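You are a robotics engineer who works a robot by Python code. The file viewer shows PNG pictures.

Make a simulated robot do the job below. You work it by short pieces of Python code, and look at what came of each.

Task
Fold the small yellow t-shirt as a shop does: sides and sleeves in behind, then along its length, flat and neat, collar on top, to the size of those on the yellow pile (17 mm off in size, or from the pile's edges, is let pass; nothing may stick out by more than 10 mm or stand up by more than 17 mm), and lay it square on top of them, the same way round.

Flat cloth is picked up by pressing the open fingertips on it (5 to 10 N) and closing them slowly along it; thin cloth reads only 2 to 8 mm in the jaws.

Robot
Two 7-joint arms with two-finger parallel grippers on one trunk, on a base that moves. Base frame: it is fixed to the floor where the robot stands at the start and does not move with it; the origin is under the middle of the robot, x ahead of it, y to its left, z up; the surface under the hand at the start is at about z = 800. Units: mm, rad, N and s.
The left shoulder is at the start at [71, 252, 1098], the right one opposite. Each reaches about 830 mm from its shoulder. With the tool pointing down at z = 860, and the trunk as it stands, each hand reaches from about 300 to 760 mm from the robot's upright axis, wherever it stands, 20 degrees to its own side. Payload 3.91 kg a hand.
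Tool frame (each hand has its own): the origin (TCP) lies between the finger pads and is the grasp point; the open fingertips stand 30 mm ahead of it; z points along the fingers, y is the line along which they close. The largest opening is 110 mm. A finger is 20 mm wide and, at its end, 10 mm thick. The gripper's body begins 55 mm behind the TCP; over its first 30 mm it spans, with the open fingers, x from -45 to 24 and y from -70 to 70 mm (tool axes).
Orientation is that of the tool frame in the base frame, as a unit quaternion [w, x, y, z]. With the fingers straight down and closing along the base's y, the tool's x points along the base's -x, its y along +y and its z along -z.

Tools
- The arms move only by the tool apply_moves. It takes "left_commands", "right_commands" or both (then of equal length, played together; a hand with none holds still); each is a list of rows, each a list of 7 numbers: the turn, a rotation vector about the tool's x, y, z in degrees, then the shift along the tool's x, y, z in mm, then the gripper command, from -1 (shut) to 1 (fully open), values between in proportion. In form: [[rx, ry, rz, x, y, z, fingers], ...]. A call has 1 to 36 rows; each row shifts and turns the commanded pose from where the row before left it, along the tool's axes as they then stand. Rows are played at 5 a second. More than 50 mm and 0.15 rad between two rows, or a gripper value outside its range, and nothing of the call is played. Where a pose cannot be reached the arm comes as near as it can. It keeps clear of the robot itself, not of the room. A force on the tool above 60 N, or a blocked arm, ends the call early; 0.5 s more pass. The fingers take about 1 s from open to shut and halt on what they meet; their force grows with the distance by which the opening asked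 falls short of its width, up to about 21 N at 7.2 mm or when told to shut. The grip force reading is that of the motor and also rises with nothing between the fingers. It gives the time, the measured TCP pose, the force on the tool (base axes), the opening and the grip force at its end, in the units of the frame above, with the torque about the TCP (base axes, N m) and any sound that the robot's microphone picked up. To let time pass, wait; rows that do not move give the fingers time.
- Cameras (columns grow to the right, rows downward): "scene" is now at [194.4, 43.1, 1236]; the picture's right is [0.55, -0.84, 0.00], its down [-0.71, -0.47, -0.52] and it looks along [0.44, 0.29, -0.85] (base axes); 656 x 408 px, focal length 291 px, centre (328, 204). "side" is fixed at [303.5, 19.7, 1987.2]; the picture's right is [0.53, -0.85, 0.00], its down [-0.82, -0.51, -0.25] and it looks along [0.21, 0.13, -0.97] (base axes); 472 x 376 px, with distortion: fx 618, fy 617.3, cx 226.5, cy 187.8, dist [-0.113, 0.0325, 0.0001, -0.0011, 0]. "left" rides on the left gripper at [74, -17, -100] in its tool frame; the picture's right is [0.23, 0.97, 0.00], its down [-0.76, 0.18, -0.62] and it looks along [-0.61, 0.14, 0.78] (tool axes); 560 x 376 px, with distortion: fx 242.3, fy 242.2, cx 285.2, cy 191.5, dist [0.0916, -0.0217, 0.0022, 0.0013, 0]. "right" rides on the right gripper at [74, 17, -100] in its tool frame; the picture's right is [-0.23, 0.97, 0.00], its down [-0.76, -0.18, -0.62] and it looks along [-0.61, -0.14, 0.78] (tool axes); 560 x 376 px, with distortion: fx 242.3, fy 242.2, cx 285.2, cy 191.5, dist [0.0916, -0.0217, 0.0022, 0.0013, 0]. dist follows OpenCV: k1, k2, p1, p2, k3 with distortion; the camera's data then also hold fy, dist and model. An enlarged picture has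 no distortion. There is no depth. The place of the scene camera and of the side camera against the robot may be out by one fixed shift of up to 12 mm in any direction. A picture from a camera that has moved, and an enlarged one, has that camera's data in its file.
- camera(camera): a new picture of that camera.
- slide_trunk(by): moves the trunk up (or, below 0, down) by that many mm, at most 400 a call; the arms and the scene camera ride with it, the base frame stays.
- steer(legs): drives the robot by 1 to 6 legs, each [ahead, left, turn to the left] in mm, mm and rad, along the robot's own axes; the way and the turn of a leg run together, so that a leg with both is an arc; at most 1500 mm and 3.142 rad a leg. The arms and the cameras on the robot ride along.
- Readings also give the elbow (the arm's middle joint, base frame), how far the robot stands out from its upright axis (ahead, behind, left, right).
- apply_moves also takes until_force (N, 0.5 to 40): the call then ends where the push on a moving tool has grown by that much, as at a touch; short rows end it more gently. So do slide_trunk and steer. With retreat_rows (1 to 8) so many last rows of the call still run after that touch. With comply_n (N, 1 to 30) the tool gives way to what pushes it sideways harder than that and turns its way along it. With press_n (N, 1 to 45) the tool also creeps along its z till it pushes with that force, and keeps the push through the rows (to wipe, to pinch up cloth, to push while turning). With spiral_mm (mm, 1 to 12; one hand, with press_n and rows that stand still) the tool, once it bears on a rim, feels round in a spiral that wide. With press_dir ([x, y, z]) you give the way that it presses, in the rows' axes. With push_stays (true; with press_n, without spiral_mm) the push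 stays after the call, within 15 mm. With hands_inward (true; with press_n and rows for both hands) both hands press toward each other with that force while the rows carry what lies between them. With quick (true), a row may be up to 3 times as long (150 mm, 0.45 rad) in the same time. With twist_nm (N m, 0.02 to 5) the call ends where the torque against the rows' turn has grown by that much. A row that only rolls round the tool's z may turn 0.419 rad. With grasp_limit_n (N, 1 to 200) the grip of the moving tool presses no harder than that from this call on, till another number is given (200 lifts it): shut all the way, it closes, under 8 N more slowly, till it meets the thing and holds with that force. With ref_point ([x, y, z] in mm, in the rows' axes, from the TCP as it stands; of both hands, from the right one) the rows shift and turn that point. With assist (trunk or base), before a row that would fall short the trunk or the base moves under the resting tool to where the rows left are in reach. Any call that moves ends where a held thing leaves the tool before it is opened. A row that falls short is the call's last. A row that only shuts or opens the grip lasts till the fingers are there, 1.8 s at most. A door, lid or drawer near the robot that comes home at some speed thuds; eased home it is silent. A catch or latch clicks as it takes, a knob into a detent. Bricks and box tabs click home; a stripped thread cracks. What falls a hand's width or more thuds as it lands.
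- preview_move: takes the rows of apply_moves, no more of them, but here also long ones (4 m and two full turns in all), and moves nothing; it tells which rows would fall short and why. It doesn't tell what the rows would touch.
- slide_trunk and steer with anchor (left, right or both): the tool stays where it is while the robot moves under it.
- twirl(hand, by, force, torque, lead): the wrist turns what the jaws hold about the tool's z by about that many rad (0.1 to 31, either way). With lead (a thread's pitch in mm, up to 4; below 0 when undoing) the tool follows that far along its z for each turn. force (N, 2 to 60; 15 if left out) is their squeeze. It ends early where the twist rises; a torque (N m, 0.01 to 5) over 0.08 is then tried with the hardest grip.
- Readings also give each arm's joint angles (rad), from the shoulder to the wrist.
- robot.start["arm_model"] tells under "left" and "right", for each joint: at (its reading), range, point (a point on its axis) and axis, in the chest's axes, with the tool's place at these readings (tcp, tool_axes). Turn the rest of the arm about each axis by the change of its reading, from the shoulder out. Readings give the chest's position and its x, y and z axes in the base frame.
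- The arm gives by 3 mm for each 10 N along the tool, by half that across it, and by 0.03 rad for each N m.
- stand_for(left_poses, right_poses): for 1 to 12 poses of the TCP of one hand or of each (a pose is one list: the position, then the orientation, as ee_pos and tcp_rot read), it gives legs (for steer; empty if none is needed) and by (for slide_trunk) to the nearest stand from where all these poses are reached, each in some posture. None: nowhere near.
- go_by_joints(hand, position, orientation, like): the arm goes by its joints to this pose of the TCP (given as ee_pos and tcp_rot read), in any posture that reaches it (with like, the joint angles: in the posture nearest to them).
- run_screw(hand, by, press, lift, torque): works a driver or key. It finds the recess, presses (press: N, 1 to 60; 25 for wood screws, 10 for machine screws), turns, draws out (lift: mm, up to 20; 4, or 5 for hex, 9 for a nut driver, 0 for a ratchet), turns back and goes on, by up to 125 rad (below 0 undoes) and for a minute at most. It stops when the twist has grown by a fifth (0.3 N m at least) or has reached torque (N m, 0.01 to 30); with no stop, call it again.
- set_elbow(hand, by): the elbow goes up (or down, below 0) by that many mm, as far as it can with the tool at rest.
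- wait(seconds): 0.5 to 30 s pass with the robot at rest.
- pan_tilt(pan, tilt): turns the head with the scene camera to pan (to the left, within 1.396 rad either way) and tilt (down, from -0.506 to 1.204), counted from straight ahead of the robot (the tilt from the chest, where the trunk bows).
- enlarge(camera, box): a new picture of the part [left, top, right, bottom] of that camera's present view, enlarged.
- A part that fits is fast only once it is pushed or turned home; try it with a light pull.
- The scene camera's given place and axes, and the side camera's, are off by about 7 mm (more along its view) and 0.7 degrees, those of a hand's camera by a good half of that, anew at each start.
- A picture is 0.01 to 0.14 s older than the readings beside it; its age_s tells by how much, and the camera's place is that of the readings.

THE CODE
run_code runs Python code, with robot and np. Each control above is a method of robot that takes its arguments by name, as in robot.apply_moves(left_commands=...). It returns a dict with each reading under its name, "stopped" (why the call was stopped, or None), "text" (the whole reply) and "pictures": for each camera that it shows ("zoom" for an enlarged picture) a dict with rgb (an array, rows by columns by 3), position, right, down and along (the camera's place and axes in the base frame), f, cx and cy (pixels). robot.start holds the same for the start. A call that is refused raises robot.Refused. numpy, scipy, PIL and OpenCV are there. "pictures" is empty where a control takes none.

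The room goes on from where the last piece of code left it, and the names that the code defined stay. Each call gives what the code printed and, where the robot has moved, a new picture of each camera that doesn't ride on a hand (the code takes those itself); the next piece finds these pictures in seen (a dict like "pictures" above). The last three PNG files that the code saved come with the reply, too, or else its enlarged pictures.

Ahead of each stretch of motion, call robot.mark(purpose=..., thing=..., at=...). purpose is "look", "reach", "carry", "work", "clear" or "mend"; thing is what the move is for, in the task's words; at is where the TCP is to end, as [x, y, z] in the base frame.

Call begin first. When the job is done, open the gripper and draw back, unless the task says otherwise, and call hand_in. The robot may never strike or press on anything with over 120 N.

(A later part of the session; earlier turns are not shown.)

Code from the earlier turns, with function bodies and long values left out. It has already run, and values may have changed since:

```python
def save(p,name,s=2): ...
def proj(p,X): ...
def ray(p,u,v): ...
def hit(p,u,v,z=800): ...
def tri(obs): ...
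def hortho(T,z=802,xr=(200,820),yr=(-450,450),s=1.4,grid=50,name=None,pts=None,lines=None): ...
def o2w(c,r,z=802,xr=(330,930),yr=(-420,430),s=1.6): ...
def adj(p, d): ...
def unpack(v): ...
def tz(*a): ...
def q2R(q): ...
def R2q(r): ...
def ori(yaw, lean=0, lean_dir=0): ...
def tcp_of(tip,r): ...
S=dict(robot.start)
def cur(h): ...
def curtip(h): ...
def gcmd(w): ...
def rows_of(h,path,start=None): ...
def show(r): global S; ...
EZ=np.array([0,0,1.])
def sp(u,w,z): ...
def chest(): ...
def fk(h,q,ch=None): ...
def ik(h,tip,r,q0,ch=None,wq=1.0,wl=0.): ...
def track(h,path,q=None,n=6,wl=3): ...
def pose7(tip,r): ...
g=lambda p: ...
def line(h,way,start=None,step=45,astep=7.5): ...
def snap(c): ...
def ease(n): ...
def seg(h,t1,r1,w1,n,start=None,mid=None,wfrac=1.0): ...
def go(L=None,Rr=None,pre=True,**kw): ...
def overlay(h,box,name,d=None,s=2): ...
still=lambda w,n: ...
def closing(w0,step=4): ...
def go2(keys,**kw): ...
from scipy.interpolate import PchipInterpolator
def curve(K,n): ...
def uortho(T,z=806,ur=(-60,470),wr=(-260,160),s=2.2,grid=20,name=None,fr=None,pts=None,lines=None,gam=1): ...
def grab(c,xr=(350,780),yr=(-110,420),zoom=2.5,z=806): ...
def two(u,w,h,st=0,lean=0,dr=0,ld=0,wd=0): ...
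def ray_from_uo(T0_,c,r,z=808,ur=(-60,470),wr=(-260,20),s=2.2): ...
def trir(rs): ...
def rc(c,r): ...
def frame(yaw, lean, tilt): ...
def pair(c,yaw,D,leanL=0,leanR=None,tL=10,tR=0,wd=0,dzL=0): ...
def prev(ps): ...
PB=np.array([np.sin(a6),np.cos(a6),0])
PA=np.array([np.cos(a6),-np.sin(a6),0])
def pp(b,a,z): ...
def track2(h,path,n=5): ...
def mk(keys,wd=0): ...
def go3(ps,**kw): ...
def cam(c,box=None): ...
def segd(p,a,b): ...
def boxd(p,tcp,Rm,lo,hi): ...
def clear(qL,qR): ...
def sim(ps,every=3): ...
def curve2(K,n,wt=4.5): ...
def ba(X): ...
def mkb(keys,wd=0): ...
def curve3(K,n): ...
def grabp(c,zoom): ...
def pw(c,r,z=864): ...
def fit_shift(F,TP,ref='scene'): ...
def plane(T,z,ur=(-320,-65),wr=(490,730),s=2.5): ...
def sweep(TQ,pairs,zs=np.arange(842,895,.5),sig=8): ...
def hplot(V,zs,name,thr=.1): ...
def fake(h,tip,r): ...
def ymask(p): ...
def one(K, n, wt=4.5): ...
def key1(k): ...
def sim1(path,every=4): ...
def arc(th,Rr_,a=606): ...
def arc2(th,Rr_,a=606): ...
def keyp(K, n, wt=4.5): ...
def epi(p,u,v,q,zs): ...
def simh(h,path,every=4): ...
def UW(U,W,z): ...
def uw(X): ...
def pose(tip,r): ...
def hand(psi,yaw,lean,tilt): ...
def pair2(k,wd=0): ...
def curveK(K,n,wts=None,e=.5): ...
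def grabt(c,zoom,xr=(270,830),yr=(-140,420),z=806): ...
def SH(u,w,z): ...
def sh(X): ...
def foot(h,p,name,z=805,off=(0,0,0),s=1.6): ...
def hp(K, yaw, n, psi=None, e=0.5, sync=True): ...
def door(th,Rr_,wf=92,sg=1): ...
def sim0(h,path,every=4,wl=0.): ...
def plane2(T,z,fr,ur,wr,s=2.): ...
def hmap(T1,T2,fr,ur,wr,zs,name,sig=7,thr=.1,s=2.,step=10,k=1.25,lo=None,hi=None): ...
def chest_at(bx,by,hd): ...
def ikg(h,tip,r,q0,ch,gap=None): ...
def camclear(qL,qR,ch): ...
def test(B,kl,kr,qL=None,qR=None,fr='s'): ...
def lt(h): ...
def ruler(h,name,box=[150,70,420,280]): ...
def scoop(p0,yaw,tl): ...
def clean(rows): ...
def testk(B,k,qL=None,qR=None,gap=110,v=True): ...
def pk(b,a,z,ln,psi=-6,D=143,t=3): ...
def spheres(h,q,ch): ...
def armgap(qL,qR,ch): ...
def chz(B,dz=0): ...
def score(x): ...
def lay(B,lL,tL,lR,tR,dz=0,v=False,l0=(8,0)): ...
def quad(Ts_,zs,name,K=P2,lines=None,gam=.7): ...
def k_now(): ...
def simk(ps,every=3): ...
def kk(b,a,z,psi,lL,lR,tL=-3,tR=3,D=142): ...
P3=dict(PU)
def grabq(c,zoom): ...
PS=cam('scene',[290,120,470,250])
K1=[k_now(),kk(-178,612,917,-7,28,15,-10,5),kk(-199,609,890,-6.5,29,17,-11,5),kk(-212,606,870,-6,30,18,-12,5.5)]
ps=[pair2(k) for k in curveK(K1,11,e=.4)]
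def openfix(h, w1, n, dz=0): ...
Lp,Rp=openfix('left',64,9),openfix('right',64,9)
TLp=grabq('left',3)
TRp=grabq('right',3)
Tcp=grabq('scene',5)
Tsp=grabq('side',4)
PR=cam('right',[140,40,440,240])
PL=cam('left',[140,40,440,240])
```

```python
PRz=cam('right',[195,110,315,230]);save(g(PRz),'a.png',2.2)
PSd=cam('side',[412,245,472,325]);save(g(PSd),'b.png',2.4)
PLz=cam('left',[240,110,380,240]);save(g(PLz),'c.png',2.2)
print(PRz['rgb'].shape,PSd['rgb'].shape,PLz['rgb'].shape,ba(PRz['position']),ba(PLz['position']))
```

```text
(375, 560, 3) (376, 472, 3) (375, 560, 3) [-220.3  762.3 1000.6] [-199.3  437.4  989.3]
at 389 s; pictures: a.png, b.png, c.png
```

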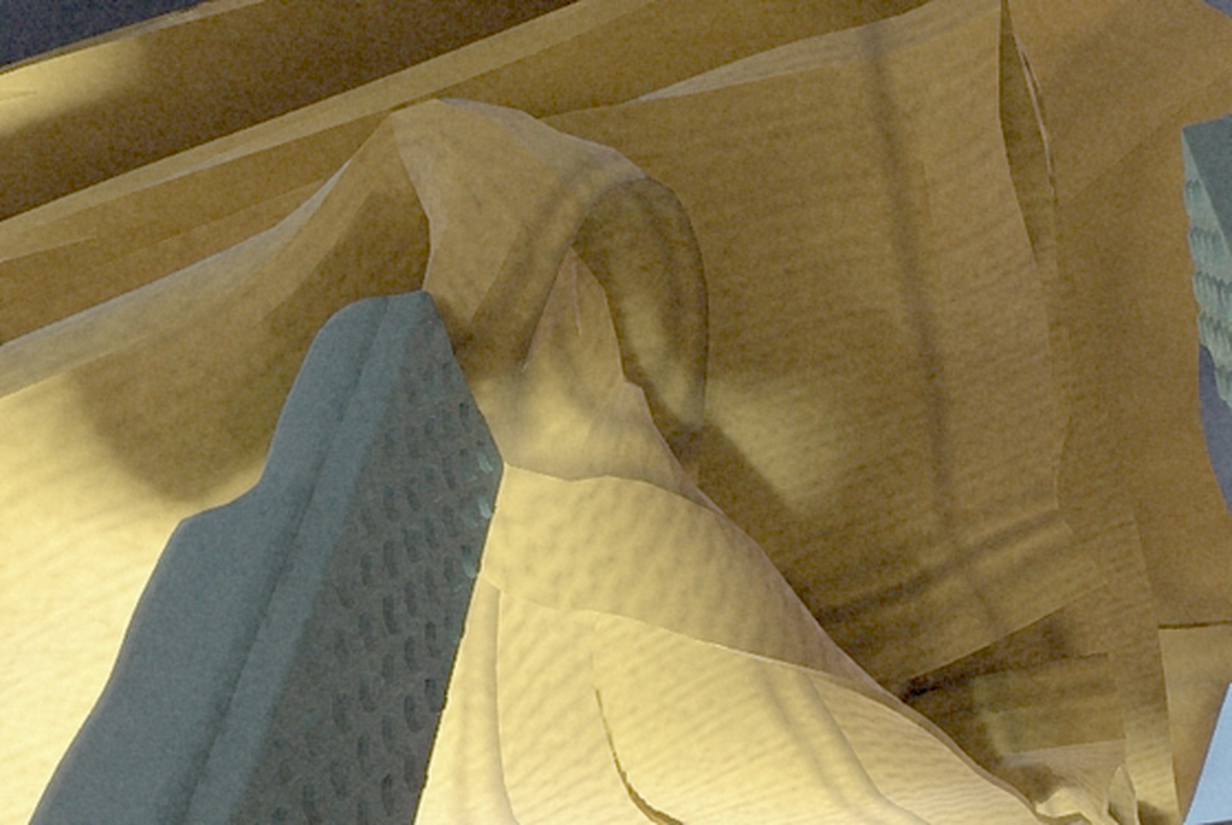

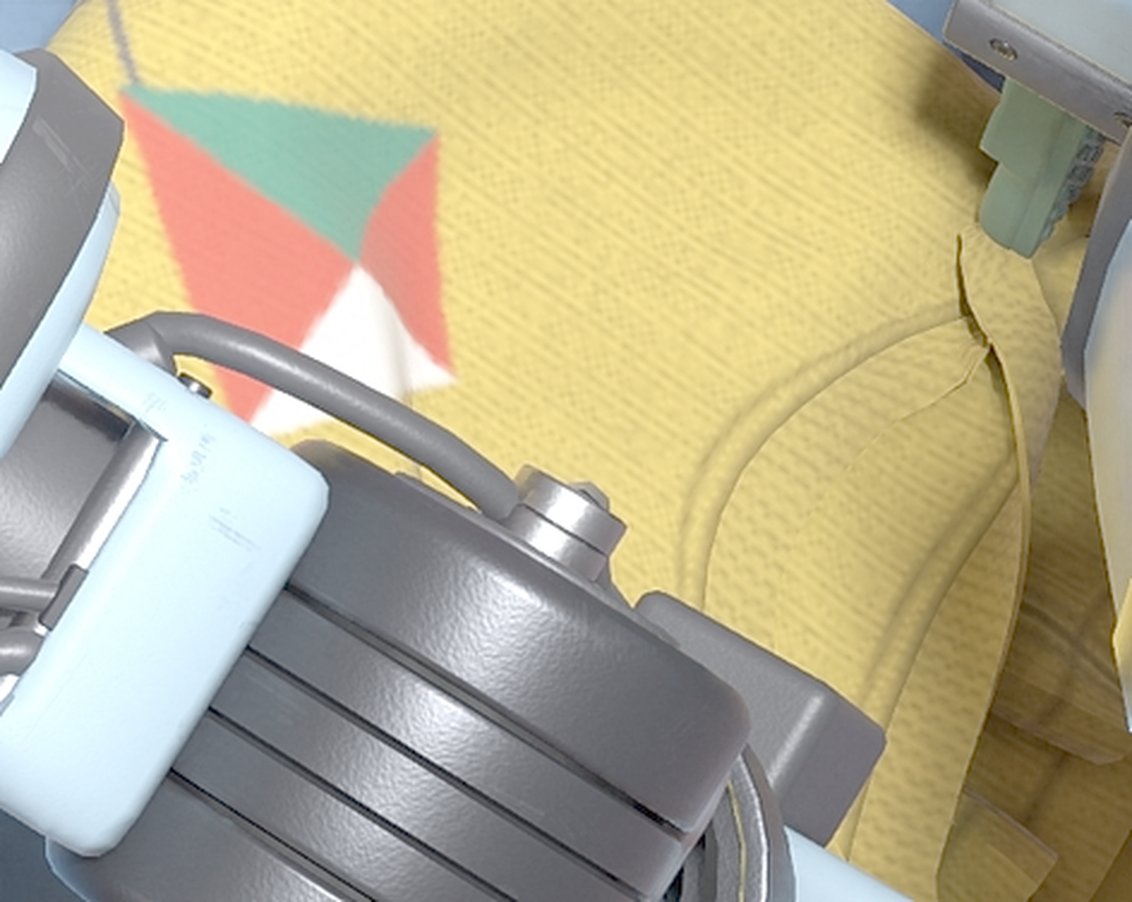

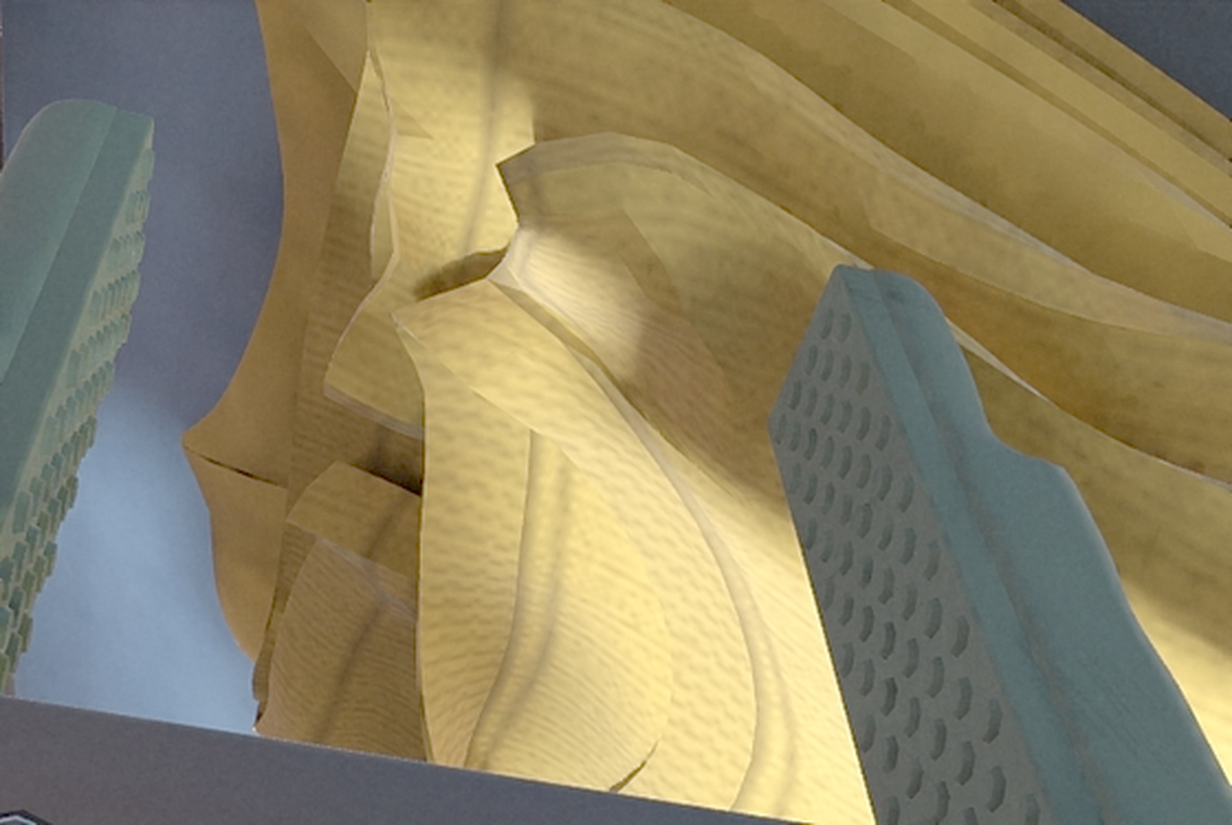

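```python
PRa=cam('right',[270,180,390,260]);save(g(PRa),'a.png',2)
PSa=cam('scene',[385,190,445,230]);save(g(PSa),'b.png',1.8)
print(PRa['rgb'].shape,PSa['rgb'].shape)
for z in(850,860,870,880): print(z,[ba(hit(PLz,u/2.2,v/2.2,z))[:2] for u,v in[(500,163),(490,280),(397,318),(375,50)]])
```

```text
(375, 560, 3) (408, 656, 3)
850 [array([-252.3,  547.3]), array([-248.9,  563.6]), array([-259.6,  577.9]), array([-271.4,  542.6])]
860 [array([-248.5,  539.4]), array([-245.4,  554.5]), array([-255.3,  567.9]), array([-266.2,  535.1])]
870 [array([-244.7,  531.5]), array([-241.8,  545.5]), array([-250.9,  557.8]), array([-261.1,  527.5])]
880 [array([-240.9,  523.6]), array([-238.2,  536.4]), array([-246.6,  547.7]), array([-255.9,  520. ])]
at 389 s; pictures: a.png, b.png
```

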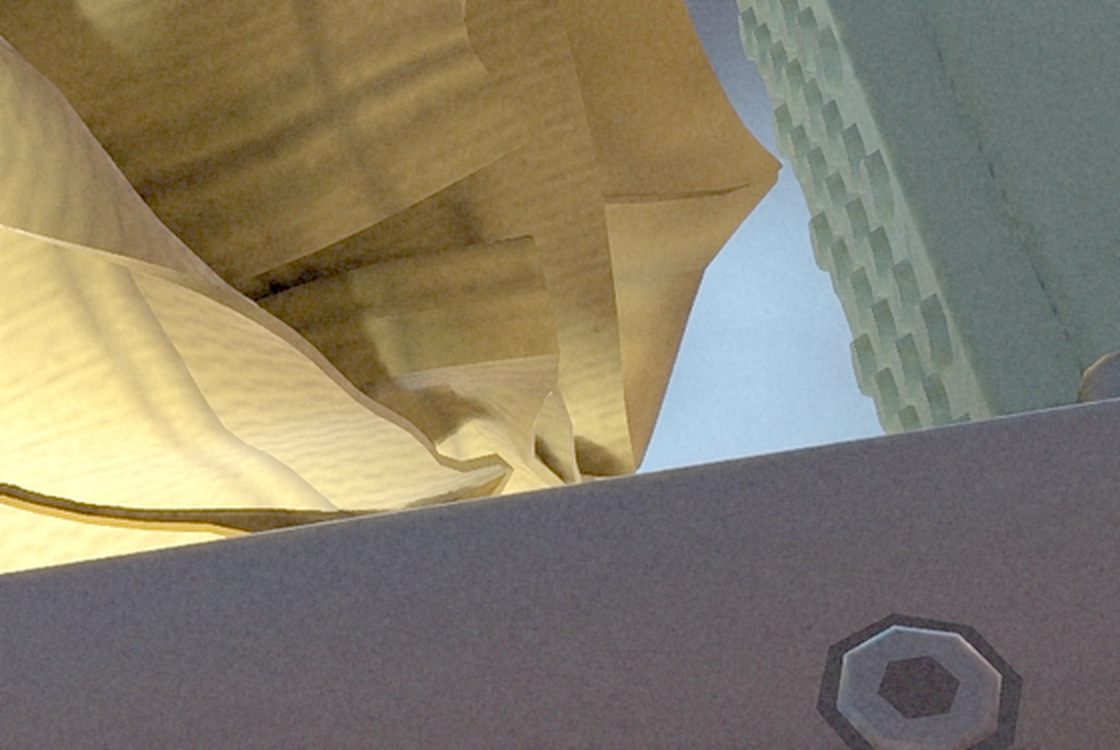

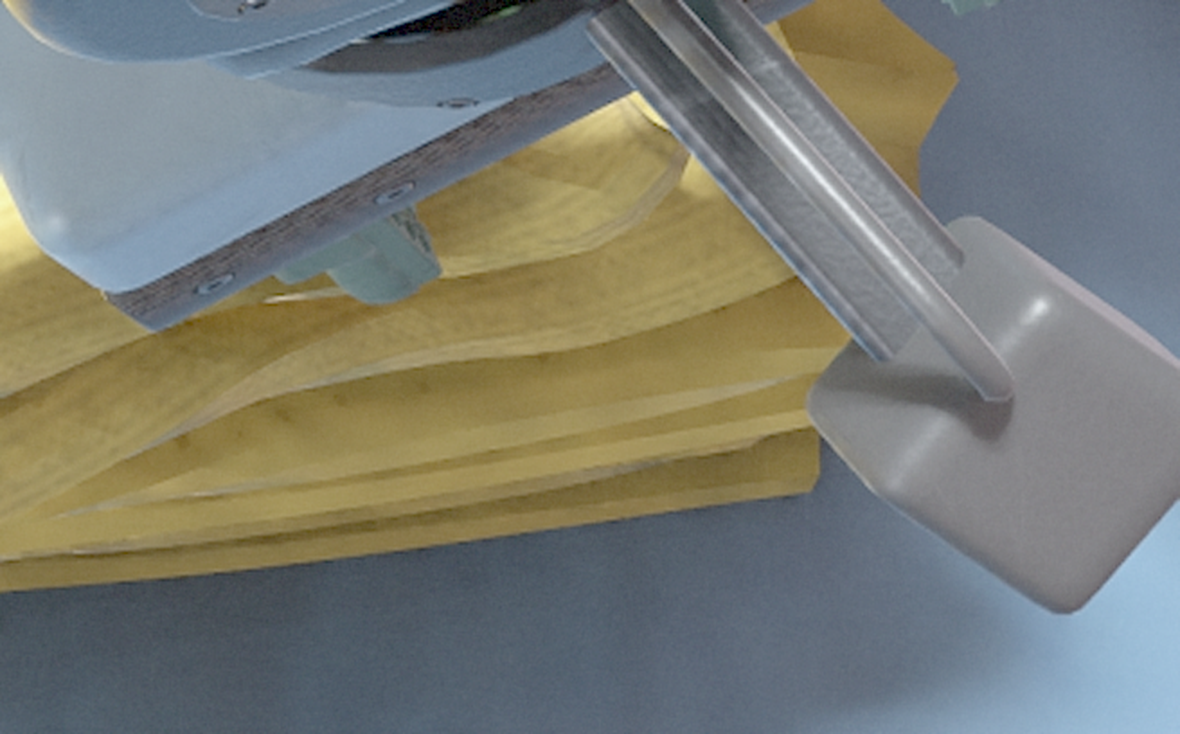

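```python
X,e=tri([(PLz,397/2.2,318/2.2),(PRa,510/2,468/2)]);print('collar tip',ba(X),e)
X,e=tri([(PLz,500/2.2,163/2.2),(PSa,690/1.8,155/1.8)]);print('shoulder corner',ba(X),e)
X,e=tri([(PLz,325/2.2,388/2.2),(PRa,533/2,237/2)]);print('near flap corner',ba(X),e)
X,e=tri([(PLz,183/2.2,441/2.2),(PRz,0,0)][:1]+[(cam('right'),389,123)]);print('pile tip',ba(X),e)
def tst(l,r_):
    simk([((pp(*l[:3]),hand(-6,0,*l[3:5]),0),(pp(*r_[:3]),hand(-6,-180,*r_[3:5]),0))]*2,2)
tst((-230,533,866,21,-12),(-228,676,866,9,5))
tst((-230,533,866,18,-18),(-228,676,866,8,5))
tst((-230,533,866,24,-15),(-228,676,866,12,5))
tst((-268,533,875,30,-15),(-268,676,875,20,5))
tst((-268,533,875,33,-18),(-268,676,875,24,5))
tst((-300,533,875,36,-20),(-300,676,875,28,5))
```

```text
collar tip [-258.1  568.   860.8] [2.9081090711999473, 2.9081090711999686]
shoulder corner [-247.3  536.9  863.2] [0.06297272367924552, 0.06297272367920183]
near flap corner [-267.5  592.9  854.9] [2.193552669022347, 2.1935526690222176]
pile tip [-315.5  651.3  843.6] [18.176621709047375, 18.17662170904756]
1 [-229.   604.5  866. ] e 0.0 0.0 arm 11 wall 45 (10, 6) [ 1.21 -0.27 -1.45  1.05  0.81 -1.15  1.55] [ 1.53  0.2  -1.76  0.74 -1.65  1.4   0.42]
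1 [-229.   604.5  866. ] e 0.0 0.0 arm 20 wall 43 (10, 6) [ 1.22 -0.31 -1.51  1.06  0.7  -1.21  1.64] [ 1.53  0.21 -1.75  0.74 -1.64  1.4   0.41]
1 [-229.   604.5  866. ] e 0.0 0.0 arm 21 wall 53 (10, 6) [ 1.19 -0.24 -1.47  1.13  0.72 -1.12  1.63] [ 1.54  0.18 -1.79  0.74 -1.68  1.42  0.45]
1 [-268.   604.5  875. ] e 0.0 0.0 arm 17 wall 48 (10, 6) [ 1.19 -0.31 -1.46  1.02  0.72 -1.    1.63] [ 1.56  0.19 -1.85  0.74 -1.75  1.45  0.47]
1 [-268.   604.5  875. ] e 0.0 0.0 arm 25 wall 59 (10, 6) [ 1.15 -0.28 -1.46  1.09  0.6  -0.97  1.71] [ 1.56  0.16 -1.88  0.72 -1.78  1.47  0.5 ]
1 [-300.   604.5  875. ] e 0.0 0.0 arm 26 wall 53 (10, 5) [ 1.15 -0.37 -1.48  0.94  0.56 -0.87  1.75] [ 1.55  0.17 -1.91  0.7  -1.82  1.47  0.48]
at 389 s; pictures: none, as the robot has not moved
```

```python
def hq(K,yaw,n,e=.5,psi=-6):
    # keys: b,a,z,lean,tilt,width[,dyaw] in the pile's frame, evenly timed
    K=np.array([list(k)+[0]*(7-len(k)) for k in K],float);f=PchipInterpolator(np.linspace(0,1,len(K)),K,axis=0);a=np.linspace(0,1,n+1)[1:]
    return [(pp(*k[:3]),hand(psi,yaw+k[6],k[3],k[4]),k[5]) for k in f((1-e)*a+e*(3*a*a-2*a**3))]
def now(h):
    z=-cur(h)[1].apply([0,0,1]);ln=np.degrees(np.arctan2(z@PB,z[2]));tl=np.degrees(np.arcsin(z@PA));return (*ba(curtip(h)),ln,tl,S[h+'_width'])
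print(now('left'),now('right'))
Rp=hq([now('right'),(-232,677,895,16,5,56),(-214,677,896,13,5,40)],-180,7)
robot.mark(purpose='reach',thing='folded small yellow t-shirt: shoulders of the top half',at=[float(x) for x in tcp_of(pp(-228,677,866),Rp[-1][1])])
r=go(None,Rp)
PRz=cam('right',[140,40,440,240]);save(g(PRz),'a.png',1.8)
PSd=cam('side',[402,235,472,325]);save(g(PSd),'b.png',2)
PLz=cam('left',[160,60,440,246]);save(g(PLz),'c.png',1.8)
```

```text
(np.float64(-236.9), np.float64(535.5), np.float64(884.2), np.float64(30.28435522487832), np.float64(-12.293942317729522), 64.0) (np.float64(-239.9), np.float64(676.9), np.float64(879.7), np.float64(17.93048550853445), np.float64(5.443879546660248), 63.7)
t 390.5 stopped None
left tip [ 507.8 -291.4  884. ] F [0.0, 0.1, 0.1] w 64.0 gf 0.0 q [1.169, -0.188, -1.401, 1.185, 0.754, -1.059, 1.593] elbow [453.0, 129.0, 1080.0]
right tip [ 651.  -283.8  896.1] F [-0.5, -0.6, 0.8] w 39.7 gf 0.0 q [1.588, 0.173, -1.787, 0.791, -1.674, 1.478, 0.503] elbow [388.9, -311.0, 1192.0]
at 391 s; pictures: scene, side, a.png, b.png, c.png
```

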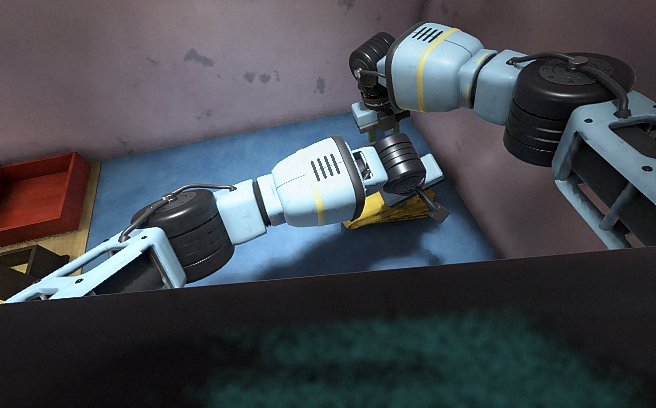

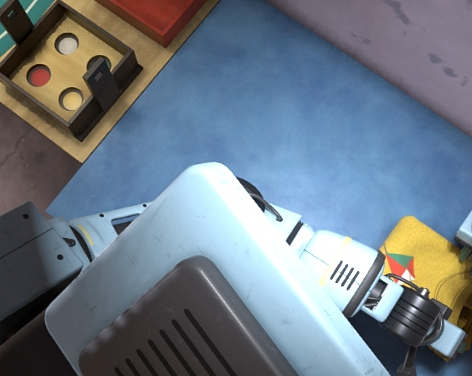

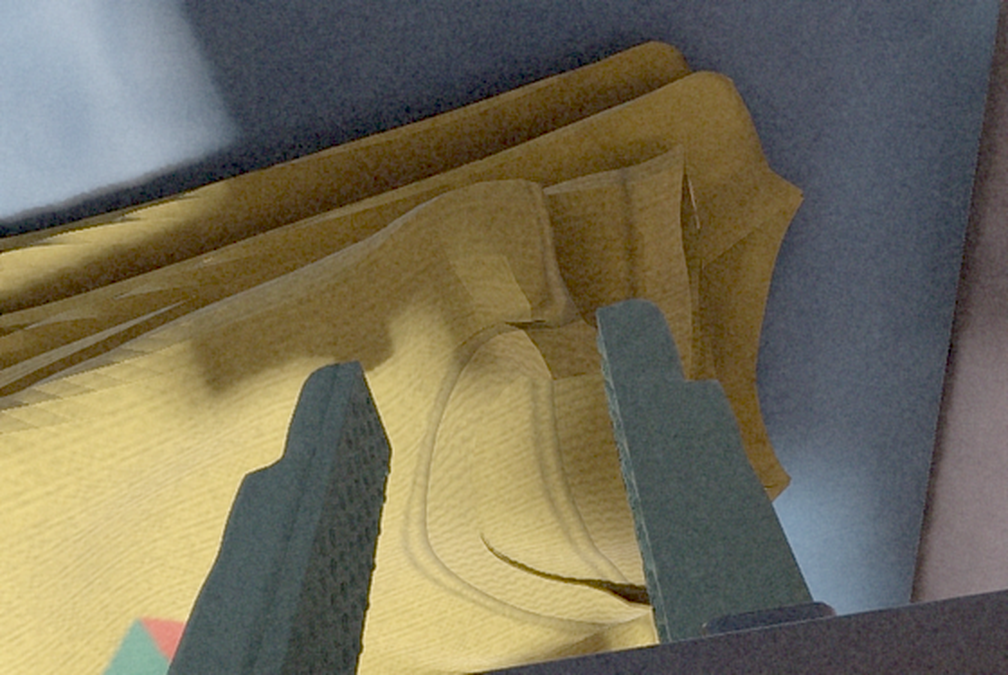

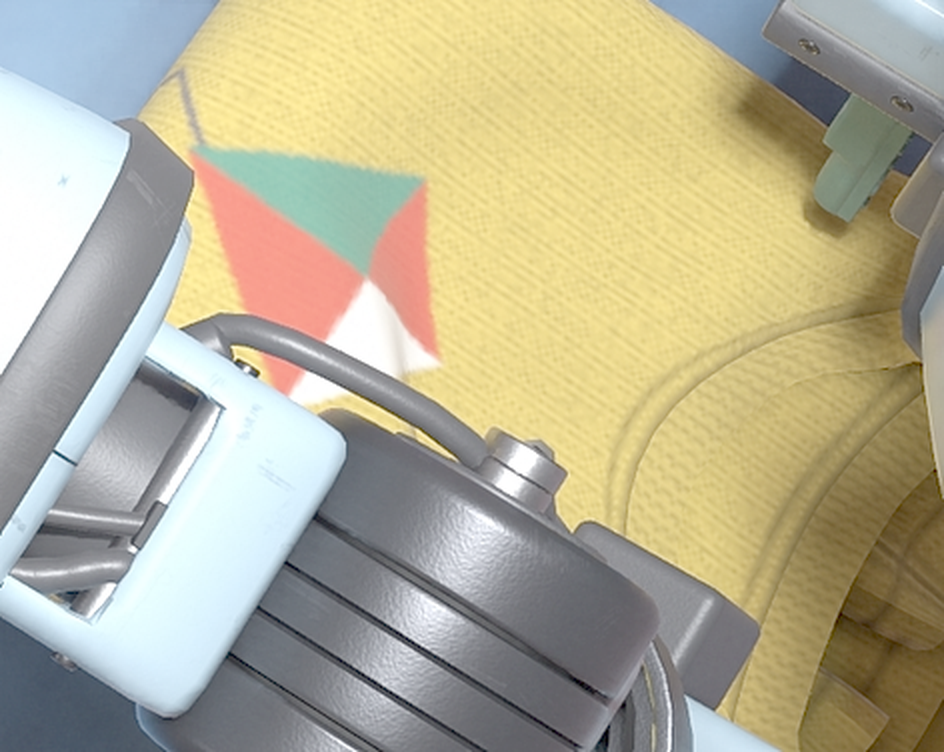

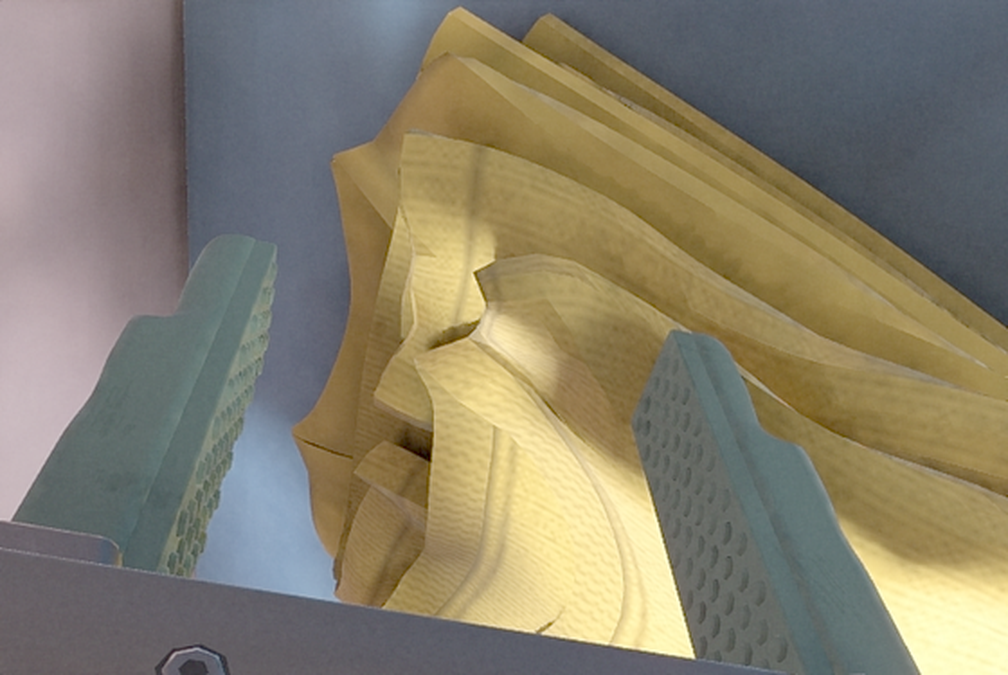

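```python
TLp=grabq('left',3);TRp=grabq('right',3);Tcp=grabq('scene',5);Tsp=grabq('side',5)
quad([TLp,TRp,Tcp,Tsp],[860]*4,'a.png',K=P3,gam=.6)
# stereo of the right camera's two places (before and after the lift) is too short; use side + right for the neck line
for z in(845,855,865): print(z,'far sh',ba(hit(PRz,543/1.8,186/1.8,z))[:2],'far seam',ba(hit(PRz,578/1.8,318/1.8,z))[:2],'hem far',ba(hit(PRz,683/1.8,148/1.8,z))[:2],'pile far sh',ba(hit(PRz,725/1.8,76/1.8,z))[:2],'pile tip',ba(hit(PRz,802/1.8,193/1.8,z))[:2])
for z in(835,845,855,865): print(z,'near sh',ba(hit(PLz,476/1.8,273/1.8,z))[:2],'hem near',ba(hit(PLz,405/1.8,131/1.8,z))[:2],'pile near sh',ba(hit(PLz,447/1.8,54/1.8,z))[:2],'pile tip',ba(hit(PLz,332/1.8,157/1.8,z))[:2])
```

```text
845 far sh [-242.6  687.3] far seam [-244.9  653.4] hem far [-274.5  685.3] pile far sh [-284.7  697.1] pile tip [-302.6  665.6]
855 far sh [-240.4  691.6] far seam [-242.5  659.6] hem far [-270.4  689.7] pile far sh [-280.1  700.8] pile tip [-297.   671.2]
865 far sh [-238.2  695.9] far seam [-240.2  665.9] hem far [-266.4  694.1] pile far sh [-275.5  704.5] pile tip [-291.3  676.7]
835 near sh [-257.7  559.4] hem near [-282.6  537.2] pile near sh [-277.1  518. ] pile tip [-299.4  552.4]
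845 near sh [-253.9  551.5] hem near [-277.1  530.7] pile near sh [-272.   512.7] pile tip [-292.9  545. ]
855 near sh [-250.1  543.6] hem near [-271.7  524.2] pile near sh [-266.9  507.5] pile tip [-286.4  537.5]
865 near sh [-246.3  535.7] hem near [-266.3  517.8] pile near sh [-261.9  502.3] pile tip [-279.9  530. ]
at 391 s; pictures: t.png, a.png
```

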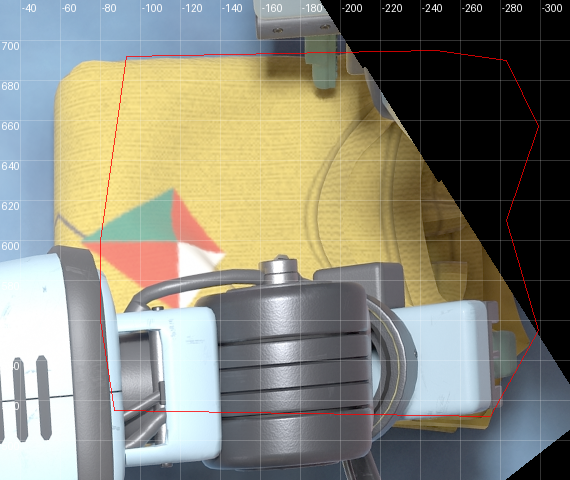

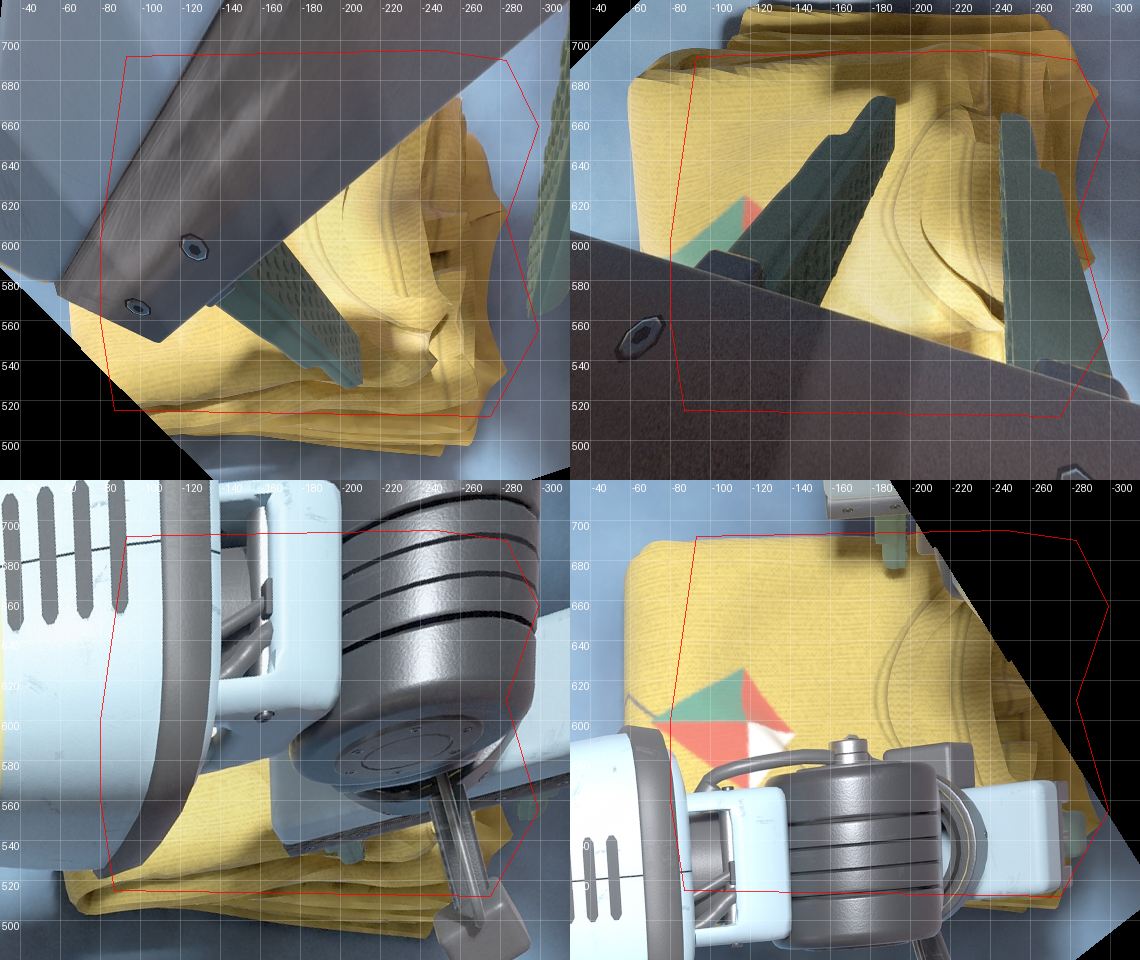

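```python
Lp=hq([now('left'),(-235,537,884,24,-15,46),(-233,540,873,18,-17,32)],0,8)
Rp=hq([now('right'),(-225,678,886,10,5,36),(-231,678.5,870,8,4,34)],-180,8)
simk(list(zip(Lp,Rp)),4)
r=go(Lp,Rp)
r=show(robot.apply_moves(left_commands=still(32,8),right_commands=still(34,8),press_n=4))
print(now('left'),now('right'),S['left_wrist_torque'],S['right_wrist_torque'])
PRz=cam('right',[170,70,410,230]);save(g(PRz),'a.png',1.8)
PLz=cam('left',[170,70,410,230]);save(g(PLz),'b.png',1.8)
```

```text
3 [-230.   607.5  885. ] e 0.0 0.0 arm 19 wall 44 (10, 6) [ 1.23 -0.25 -1.46  1.13  0.76 -1.14  1.63] [ 1.57  0.21 -1.76  0.78 -1.65  1.44  0.45]
7 [-232.   609.2  871.5] e 0.0 0.0 arm 11 wall 38 (10, 6) [ 1.26 -0.32 -1.52  1.02  0.78 -1.18  1.63] [ 1.54  0.23 -1.75  0.77 -1.65  1.39  0.42]
t 393.2 stopped None
left tip [ 511.9 -289.2  876.8] F [0.0, 0.1, 0.0] w 30.8 gf 0.1 q [1.37, -0.312, -1.669, 1.033, 0.932, -1.101, 1.702] elbow [454.9, 88.1, 1135.0]
right tip [ 650.4 -300.3  869.9] F [-0.2, -0.4, 0.5] w 33.8 gf 0.2 q [1.541, 0.227, -1.756, 0.773, -1.653, 1.389, 0.431] elbow [378.8, -327.2, 1178.0]
t 395.3 stopped None
left tip [ 514.6 -292.7  867.2] F [0.2, 0.2, -0.1] w 30.8 gf 0.0 q [1.351, -0.332, -1.67, 0.979, 0.929, -1.077, 1.677] elbow [447.9, 83.0, 1130.0]
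right tip [ 650.2 -302.   859.2] F [-0.2, -0.1, 1.3] w 33.8 gf 0.1 q [1.522, 0.216, -1.758, 0.744, -1.656, 1.372, 0.415] elbow [379.2, -323.0, 1171.9]
(np.float64(-237.3), np.float64(542.3), np.float64(867.2), np.float64(18.827011750369703), np.float64(-16.620139236509328), 30.8) (np.float64(-232.4), np.float64(678.2), np.float64(859.2), np.float64(8.128187509318488), np.float64(3.9660119866811963), 33.8) [-0.04, 0.02, -0.02] [0.04, -0.05, 0.01]
at 395 s; pictures: scene, side, a.png, b.png
```

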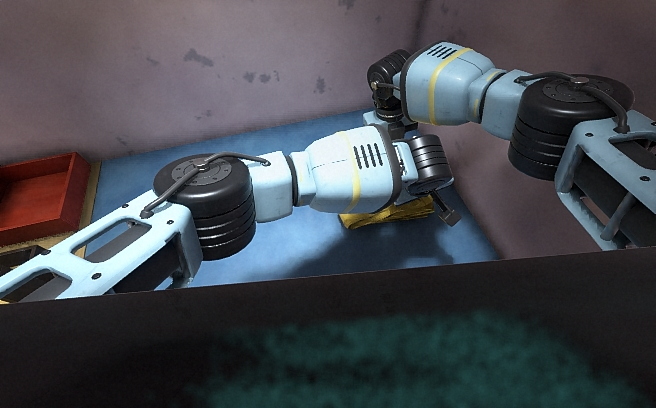

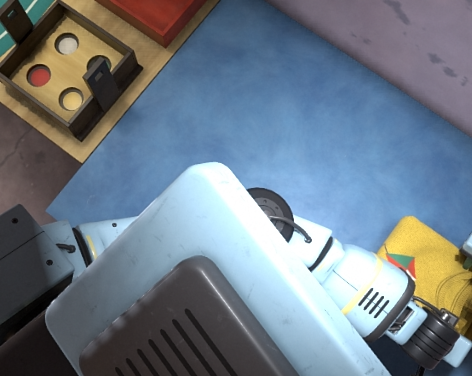

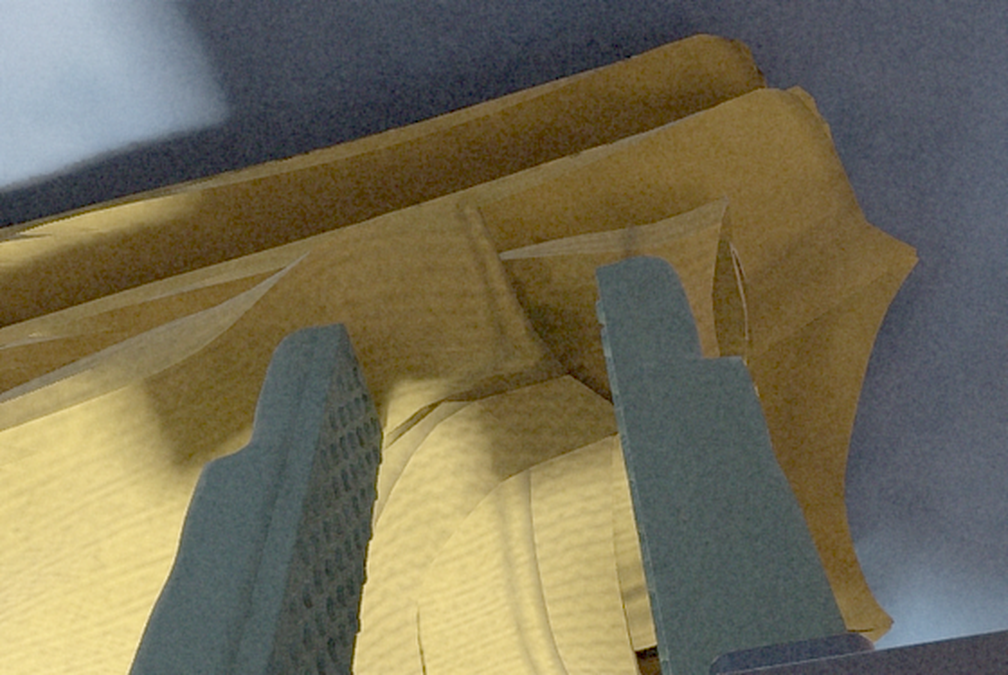

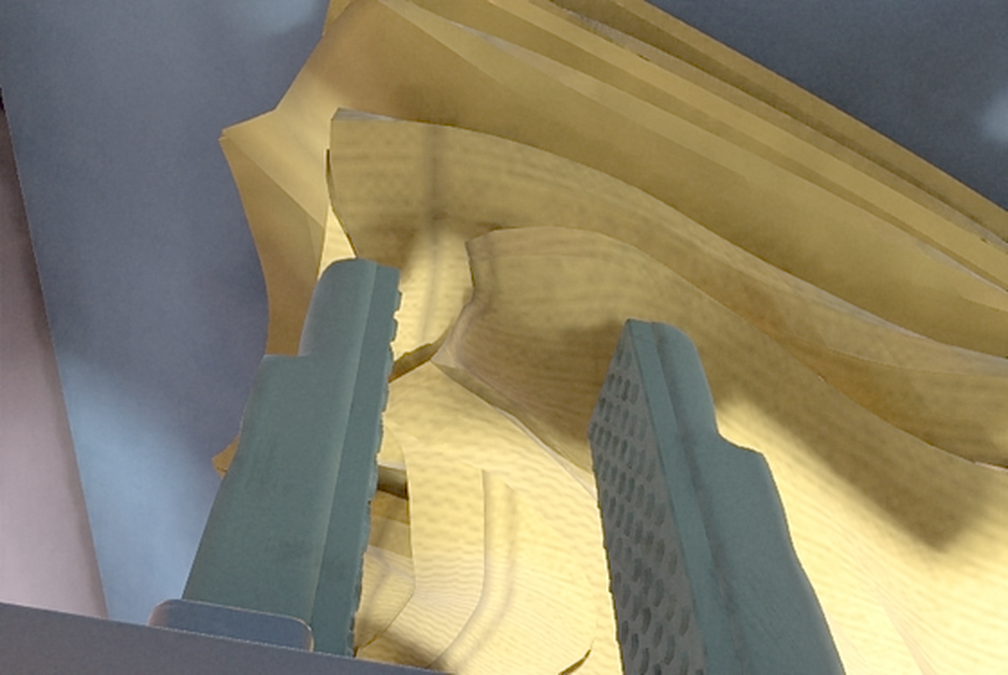

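```python
r=show(robot.apply_moves(left_commands=still(32,9),press_n=4))
print(now('left'),now('right'),S['left_wrist_torque'],S['right_wrist_torque'])
PLz=cam('left',[170,70,410,230]);save(g(PLz),'b.png',1.8)
PSa=cam('scene',[385,185,460,235]);save(g(PSa),'c.png',1.6)
```

```text
t 396.0 stopped None
left tip [ 515.  -293.6  864.5] F [0.0, 0.2, 0.1] w 30.8 gf 0.0 q [1.346, -0.339, -1.672, 0.963, 0.927, -1.07, 1.669] elbow [446.8, 82.0, 1129.1]
right tip [ 650.1 -302.2  859.2] F [0.0, 0.0, 1.1] w 33.8 gf 0.0 q [1.522, 0.216, -1.758, 0.744, -1.656, 1.372, 0.415] elbow [379.2, -323.0, 1171.9]
(np.float64(-238.1), np.float64(542.8), np.float64(864.5), np.float64(18.710258073877792), np.float64(-16.617031192553533), 30.8) (np.float64(-232.6), np.float64(678.1), np.float64(859.2), np.float64(8.128187509318488), np.float64(3.9660119866811963), 33.8) [-0.01, -0.01, 0.0] [0.03, -0.03, 0.0]
at 396 s; pictures: scene, side, b.png, c.png
```

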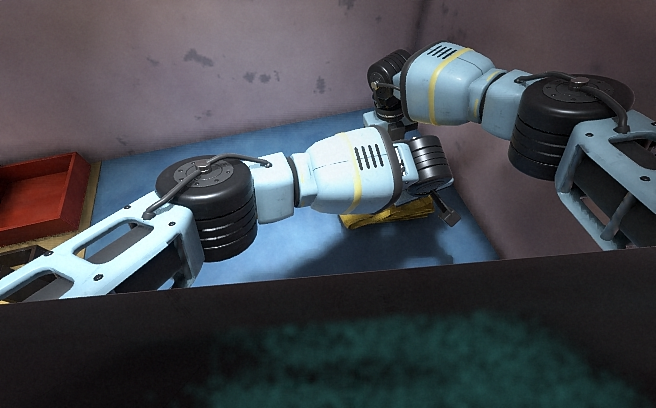

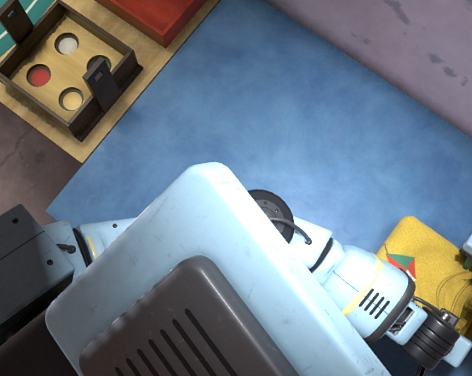

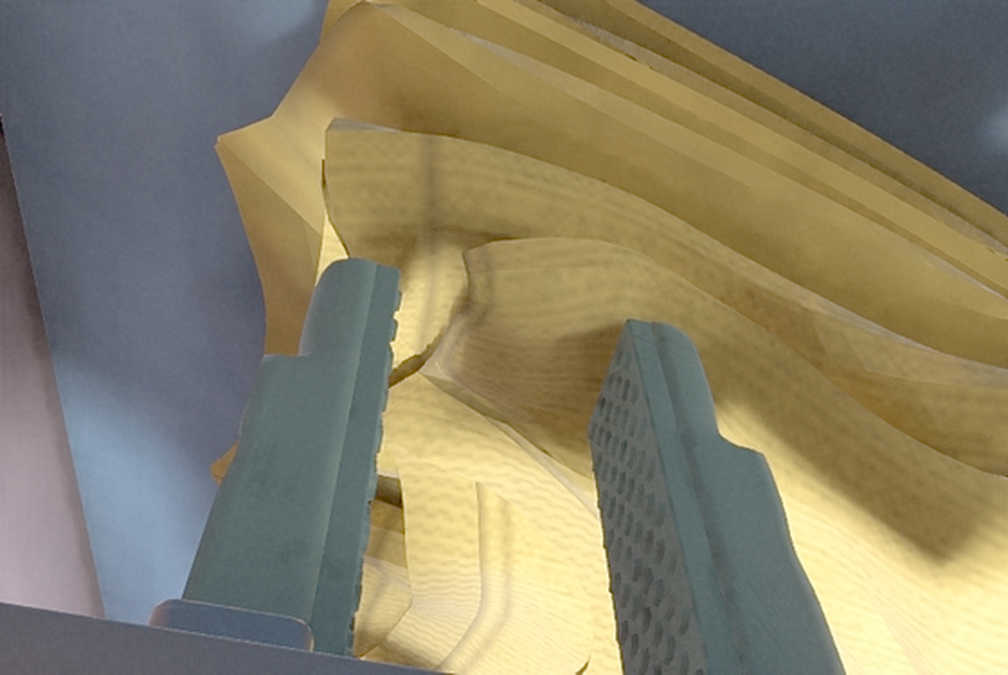

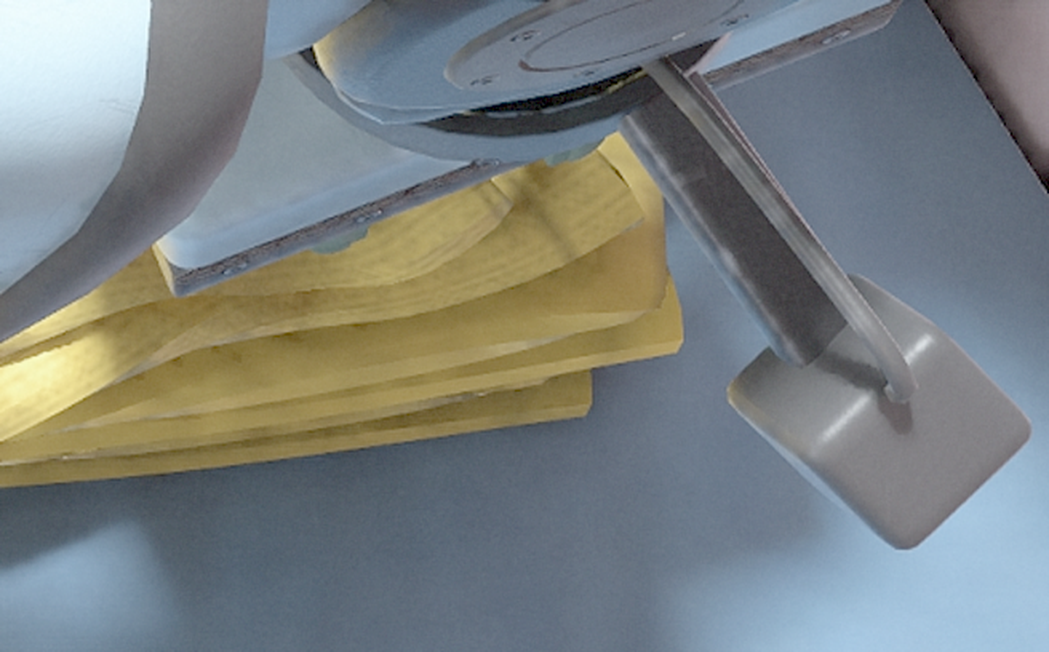

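```python
print(r['text'][:900])
for k in[(-238,542,859,18.7,-16.6),(-236,541,859,21,-19),(-236,540,860,22,-22),(-274,527,872,33,-22)]:
    P_=hq([now('left'),(*k,31)],0,4);print(k,robot.preview_move(left_commands=rows_of('left',P_))['text'][:300])
    q,e=ik('left',P_[-1][0],P_[-1][1],np.array(S['left_joint angles']),wl=.5);print(q.round(2),round(e,1),armgap(q,np.array(S['right_joint angles']),None))
```

```text
t: 396.0
left_ee_pos: [507.4, -283.5, 891.7]
left_tcp_rot: [0.134, 0.028, 0.976, -0.168]
left_ft_force: [0.0, 0.2, 0.1]
left_mean force: [0.0, 0.14, 0.0]
left_wrist_torque: [-0.01, -0.01, 0.0]
left_width: 30.8
left_gripper_force: 0.0
left_joint angles: [1.346, -0.339, -1.672, 0.963, 0.927, -1.07, 1.669]
left_elbow: [446.8, 82.0, 1129.1]
left hand out of reach, approached as far as the arm can: row 2 (row 2: the arm would meet the robot's body; short by 0.0 mm and 0.0 rad)
right_ee_pos: [652.6, -298.2, 888.8]
right_tcp_rot: [0.069, 0.995, -0.057, -0.038]
right_ft_force: [0.0, 0.0, 1.1]
right_mean force: [-0.14, -0.07, 1.26]
right_wrist_torque: [0.03, -0.03, 0.0]
right_width: 33.8
right_gripper_force: 0.0
right_joint angles: [1.522, 0.216, -1.758, 0.744, -1.656, 1.372, 0.415]
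right_elbow: [379.2, -323.0, 1171.9]
left joints allow a turn about the tool's z of: [0.349, -0.349]
trunk travel l
(-238, 542, 859, 18.7, -16.6) every row is in reach
[ 1.33 -0.34 -1.66  0.95  0.91 -1.07  1.66] 0.0 (np.float64(8.989606610803918), (10, 6), np.float64(41.349038992129664))
(-236, 541, 859, 21, -19) every row is in reach
[ 1.32 -0.3  -1.68  1.04  0.83 -1.05  1.76] 0.0 (np.float64(23.141394658798447), (10, 6), np.float64(41.349038992129664))
(-236, 540, 860, 22, -22) every row is in reach
[ 1.31 -0.3  -1.7   1.08  0.74 -1.06  1.84] 0.0 (np.float64(33.784203760480835), (10, 6), np.float64(41.349038992129664))
(-274, 527, 872, 33, -22) every row is in reach
[ 1.26 -0.3  -1.66  1.09  0.61 -0.92  1.94] 0.0 (np.float64(42.87404797359943), (10, 5), np.float64(41.349038992129664))
at 396 s; pictures: scene, side
```

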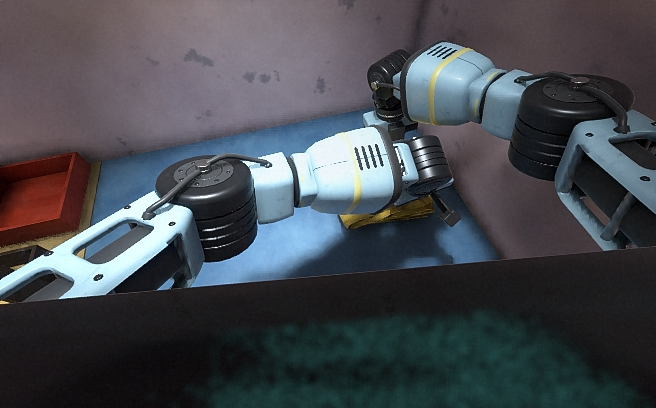

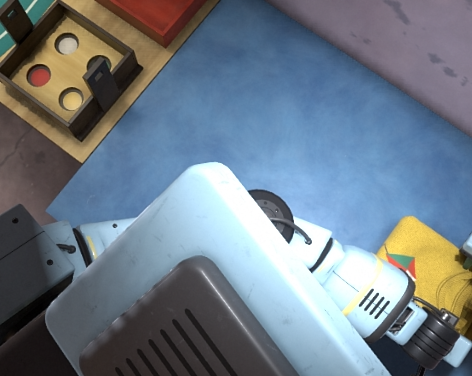

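```python
Lp=hq([now('left'),(-237,541.5,860,20.5,-18,31)],0,3)
r=go(Lp,None,until_force=5)
print(now('left'),S['left_wrist_torque'])
PLz=cam('left',[170,70,410,230]);save(g(PLz),'b.png',1.8)
```

```text
t 397.1 stopped None
left tip [ 514.4 -292.4  862.1] F [0.6, -0.3, 4.2] w 30.5 gf 0.1 q [1.335, -0.307, -1.686, 1.023, 0.866, -1.042, 1.737] elbow [451.1, 90.1, 1124.0]
right tip [ 650.  -302.1  859.2] F [-0.1, 0.0, 1.1] w 33.8 gf 0.1 q [1.522, 0.216, -1.758, 0.744, -1.656, 1.372, 0.415] elbow [379.2, -323.0, 1171.9]
(np.float64(-237.0), np.float64(542.2), np.float64(862.1), np.float64(20.820724594069688), np.float64(-18.167642570064228), 30.5) [0.05, -0.02, -0.02]
at 397 s; pictures: scene, side, b.png
```

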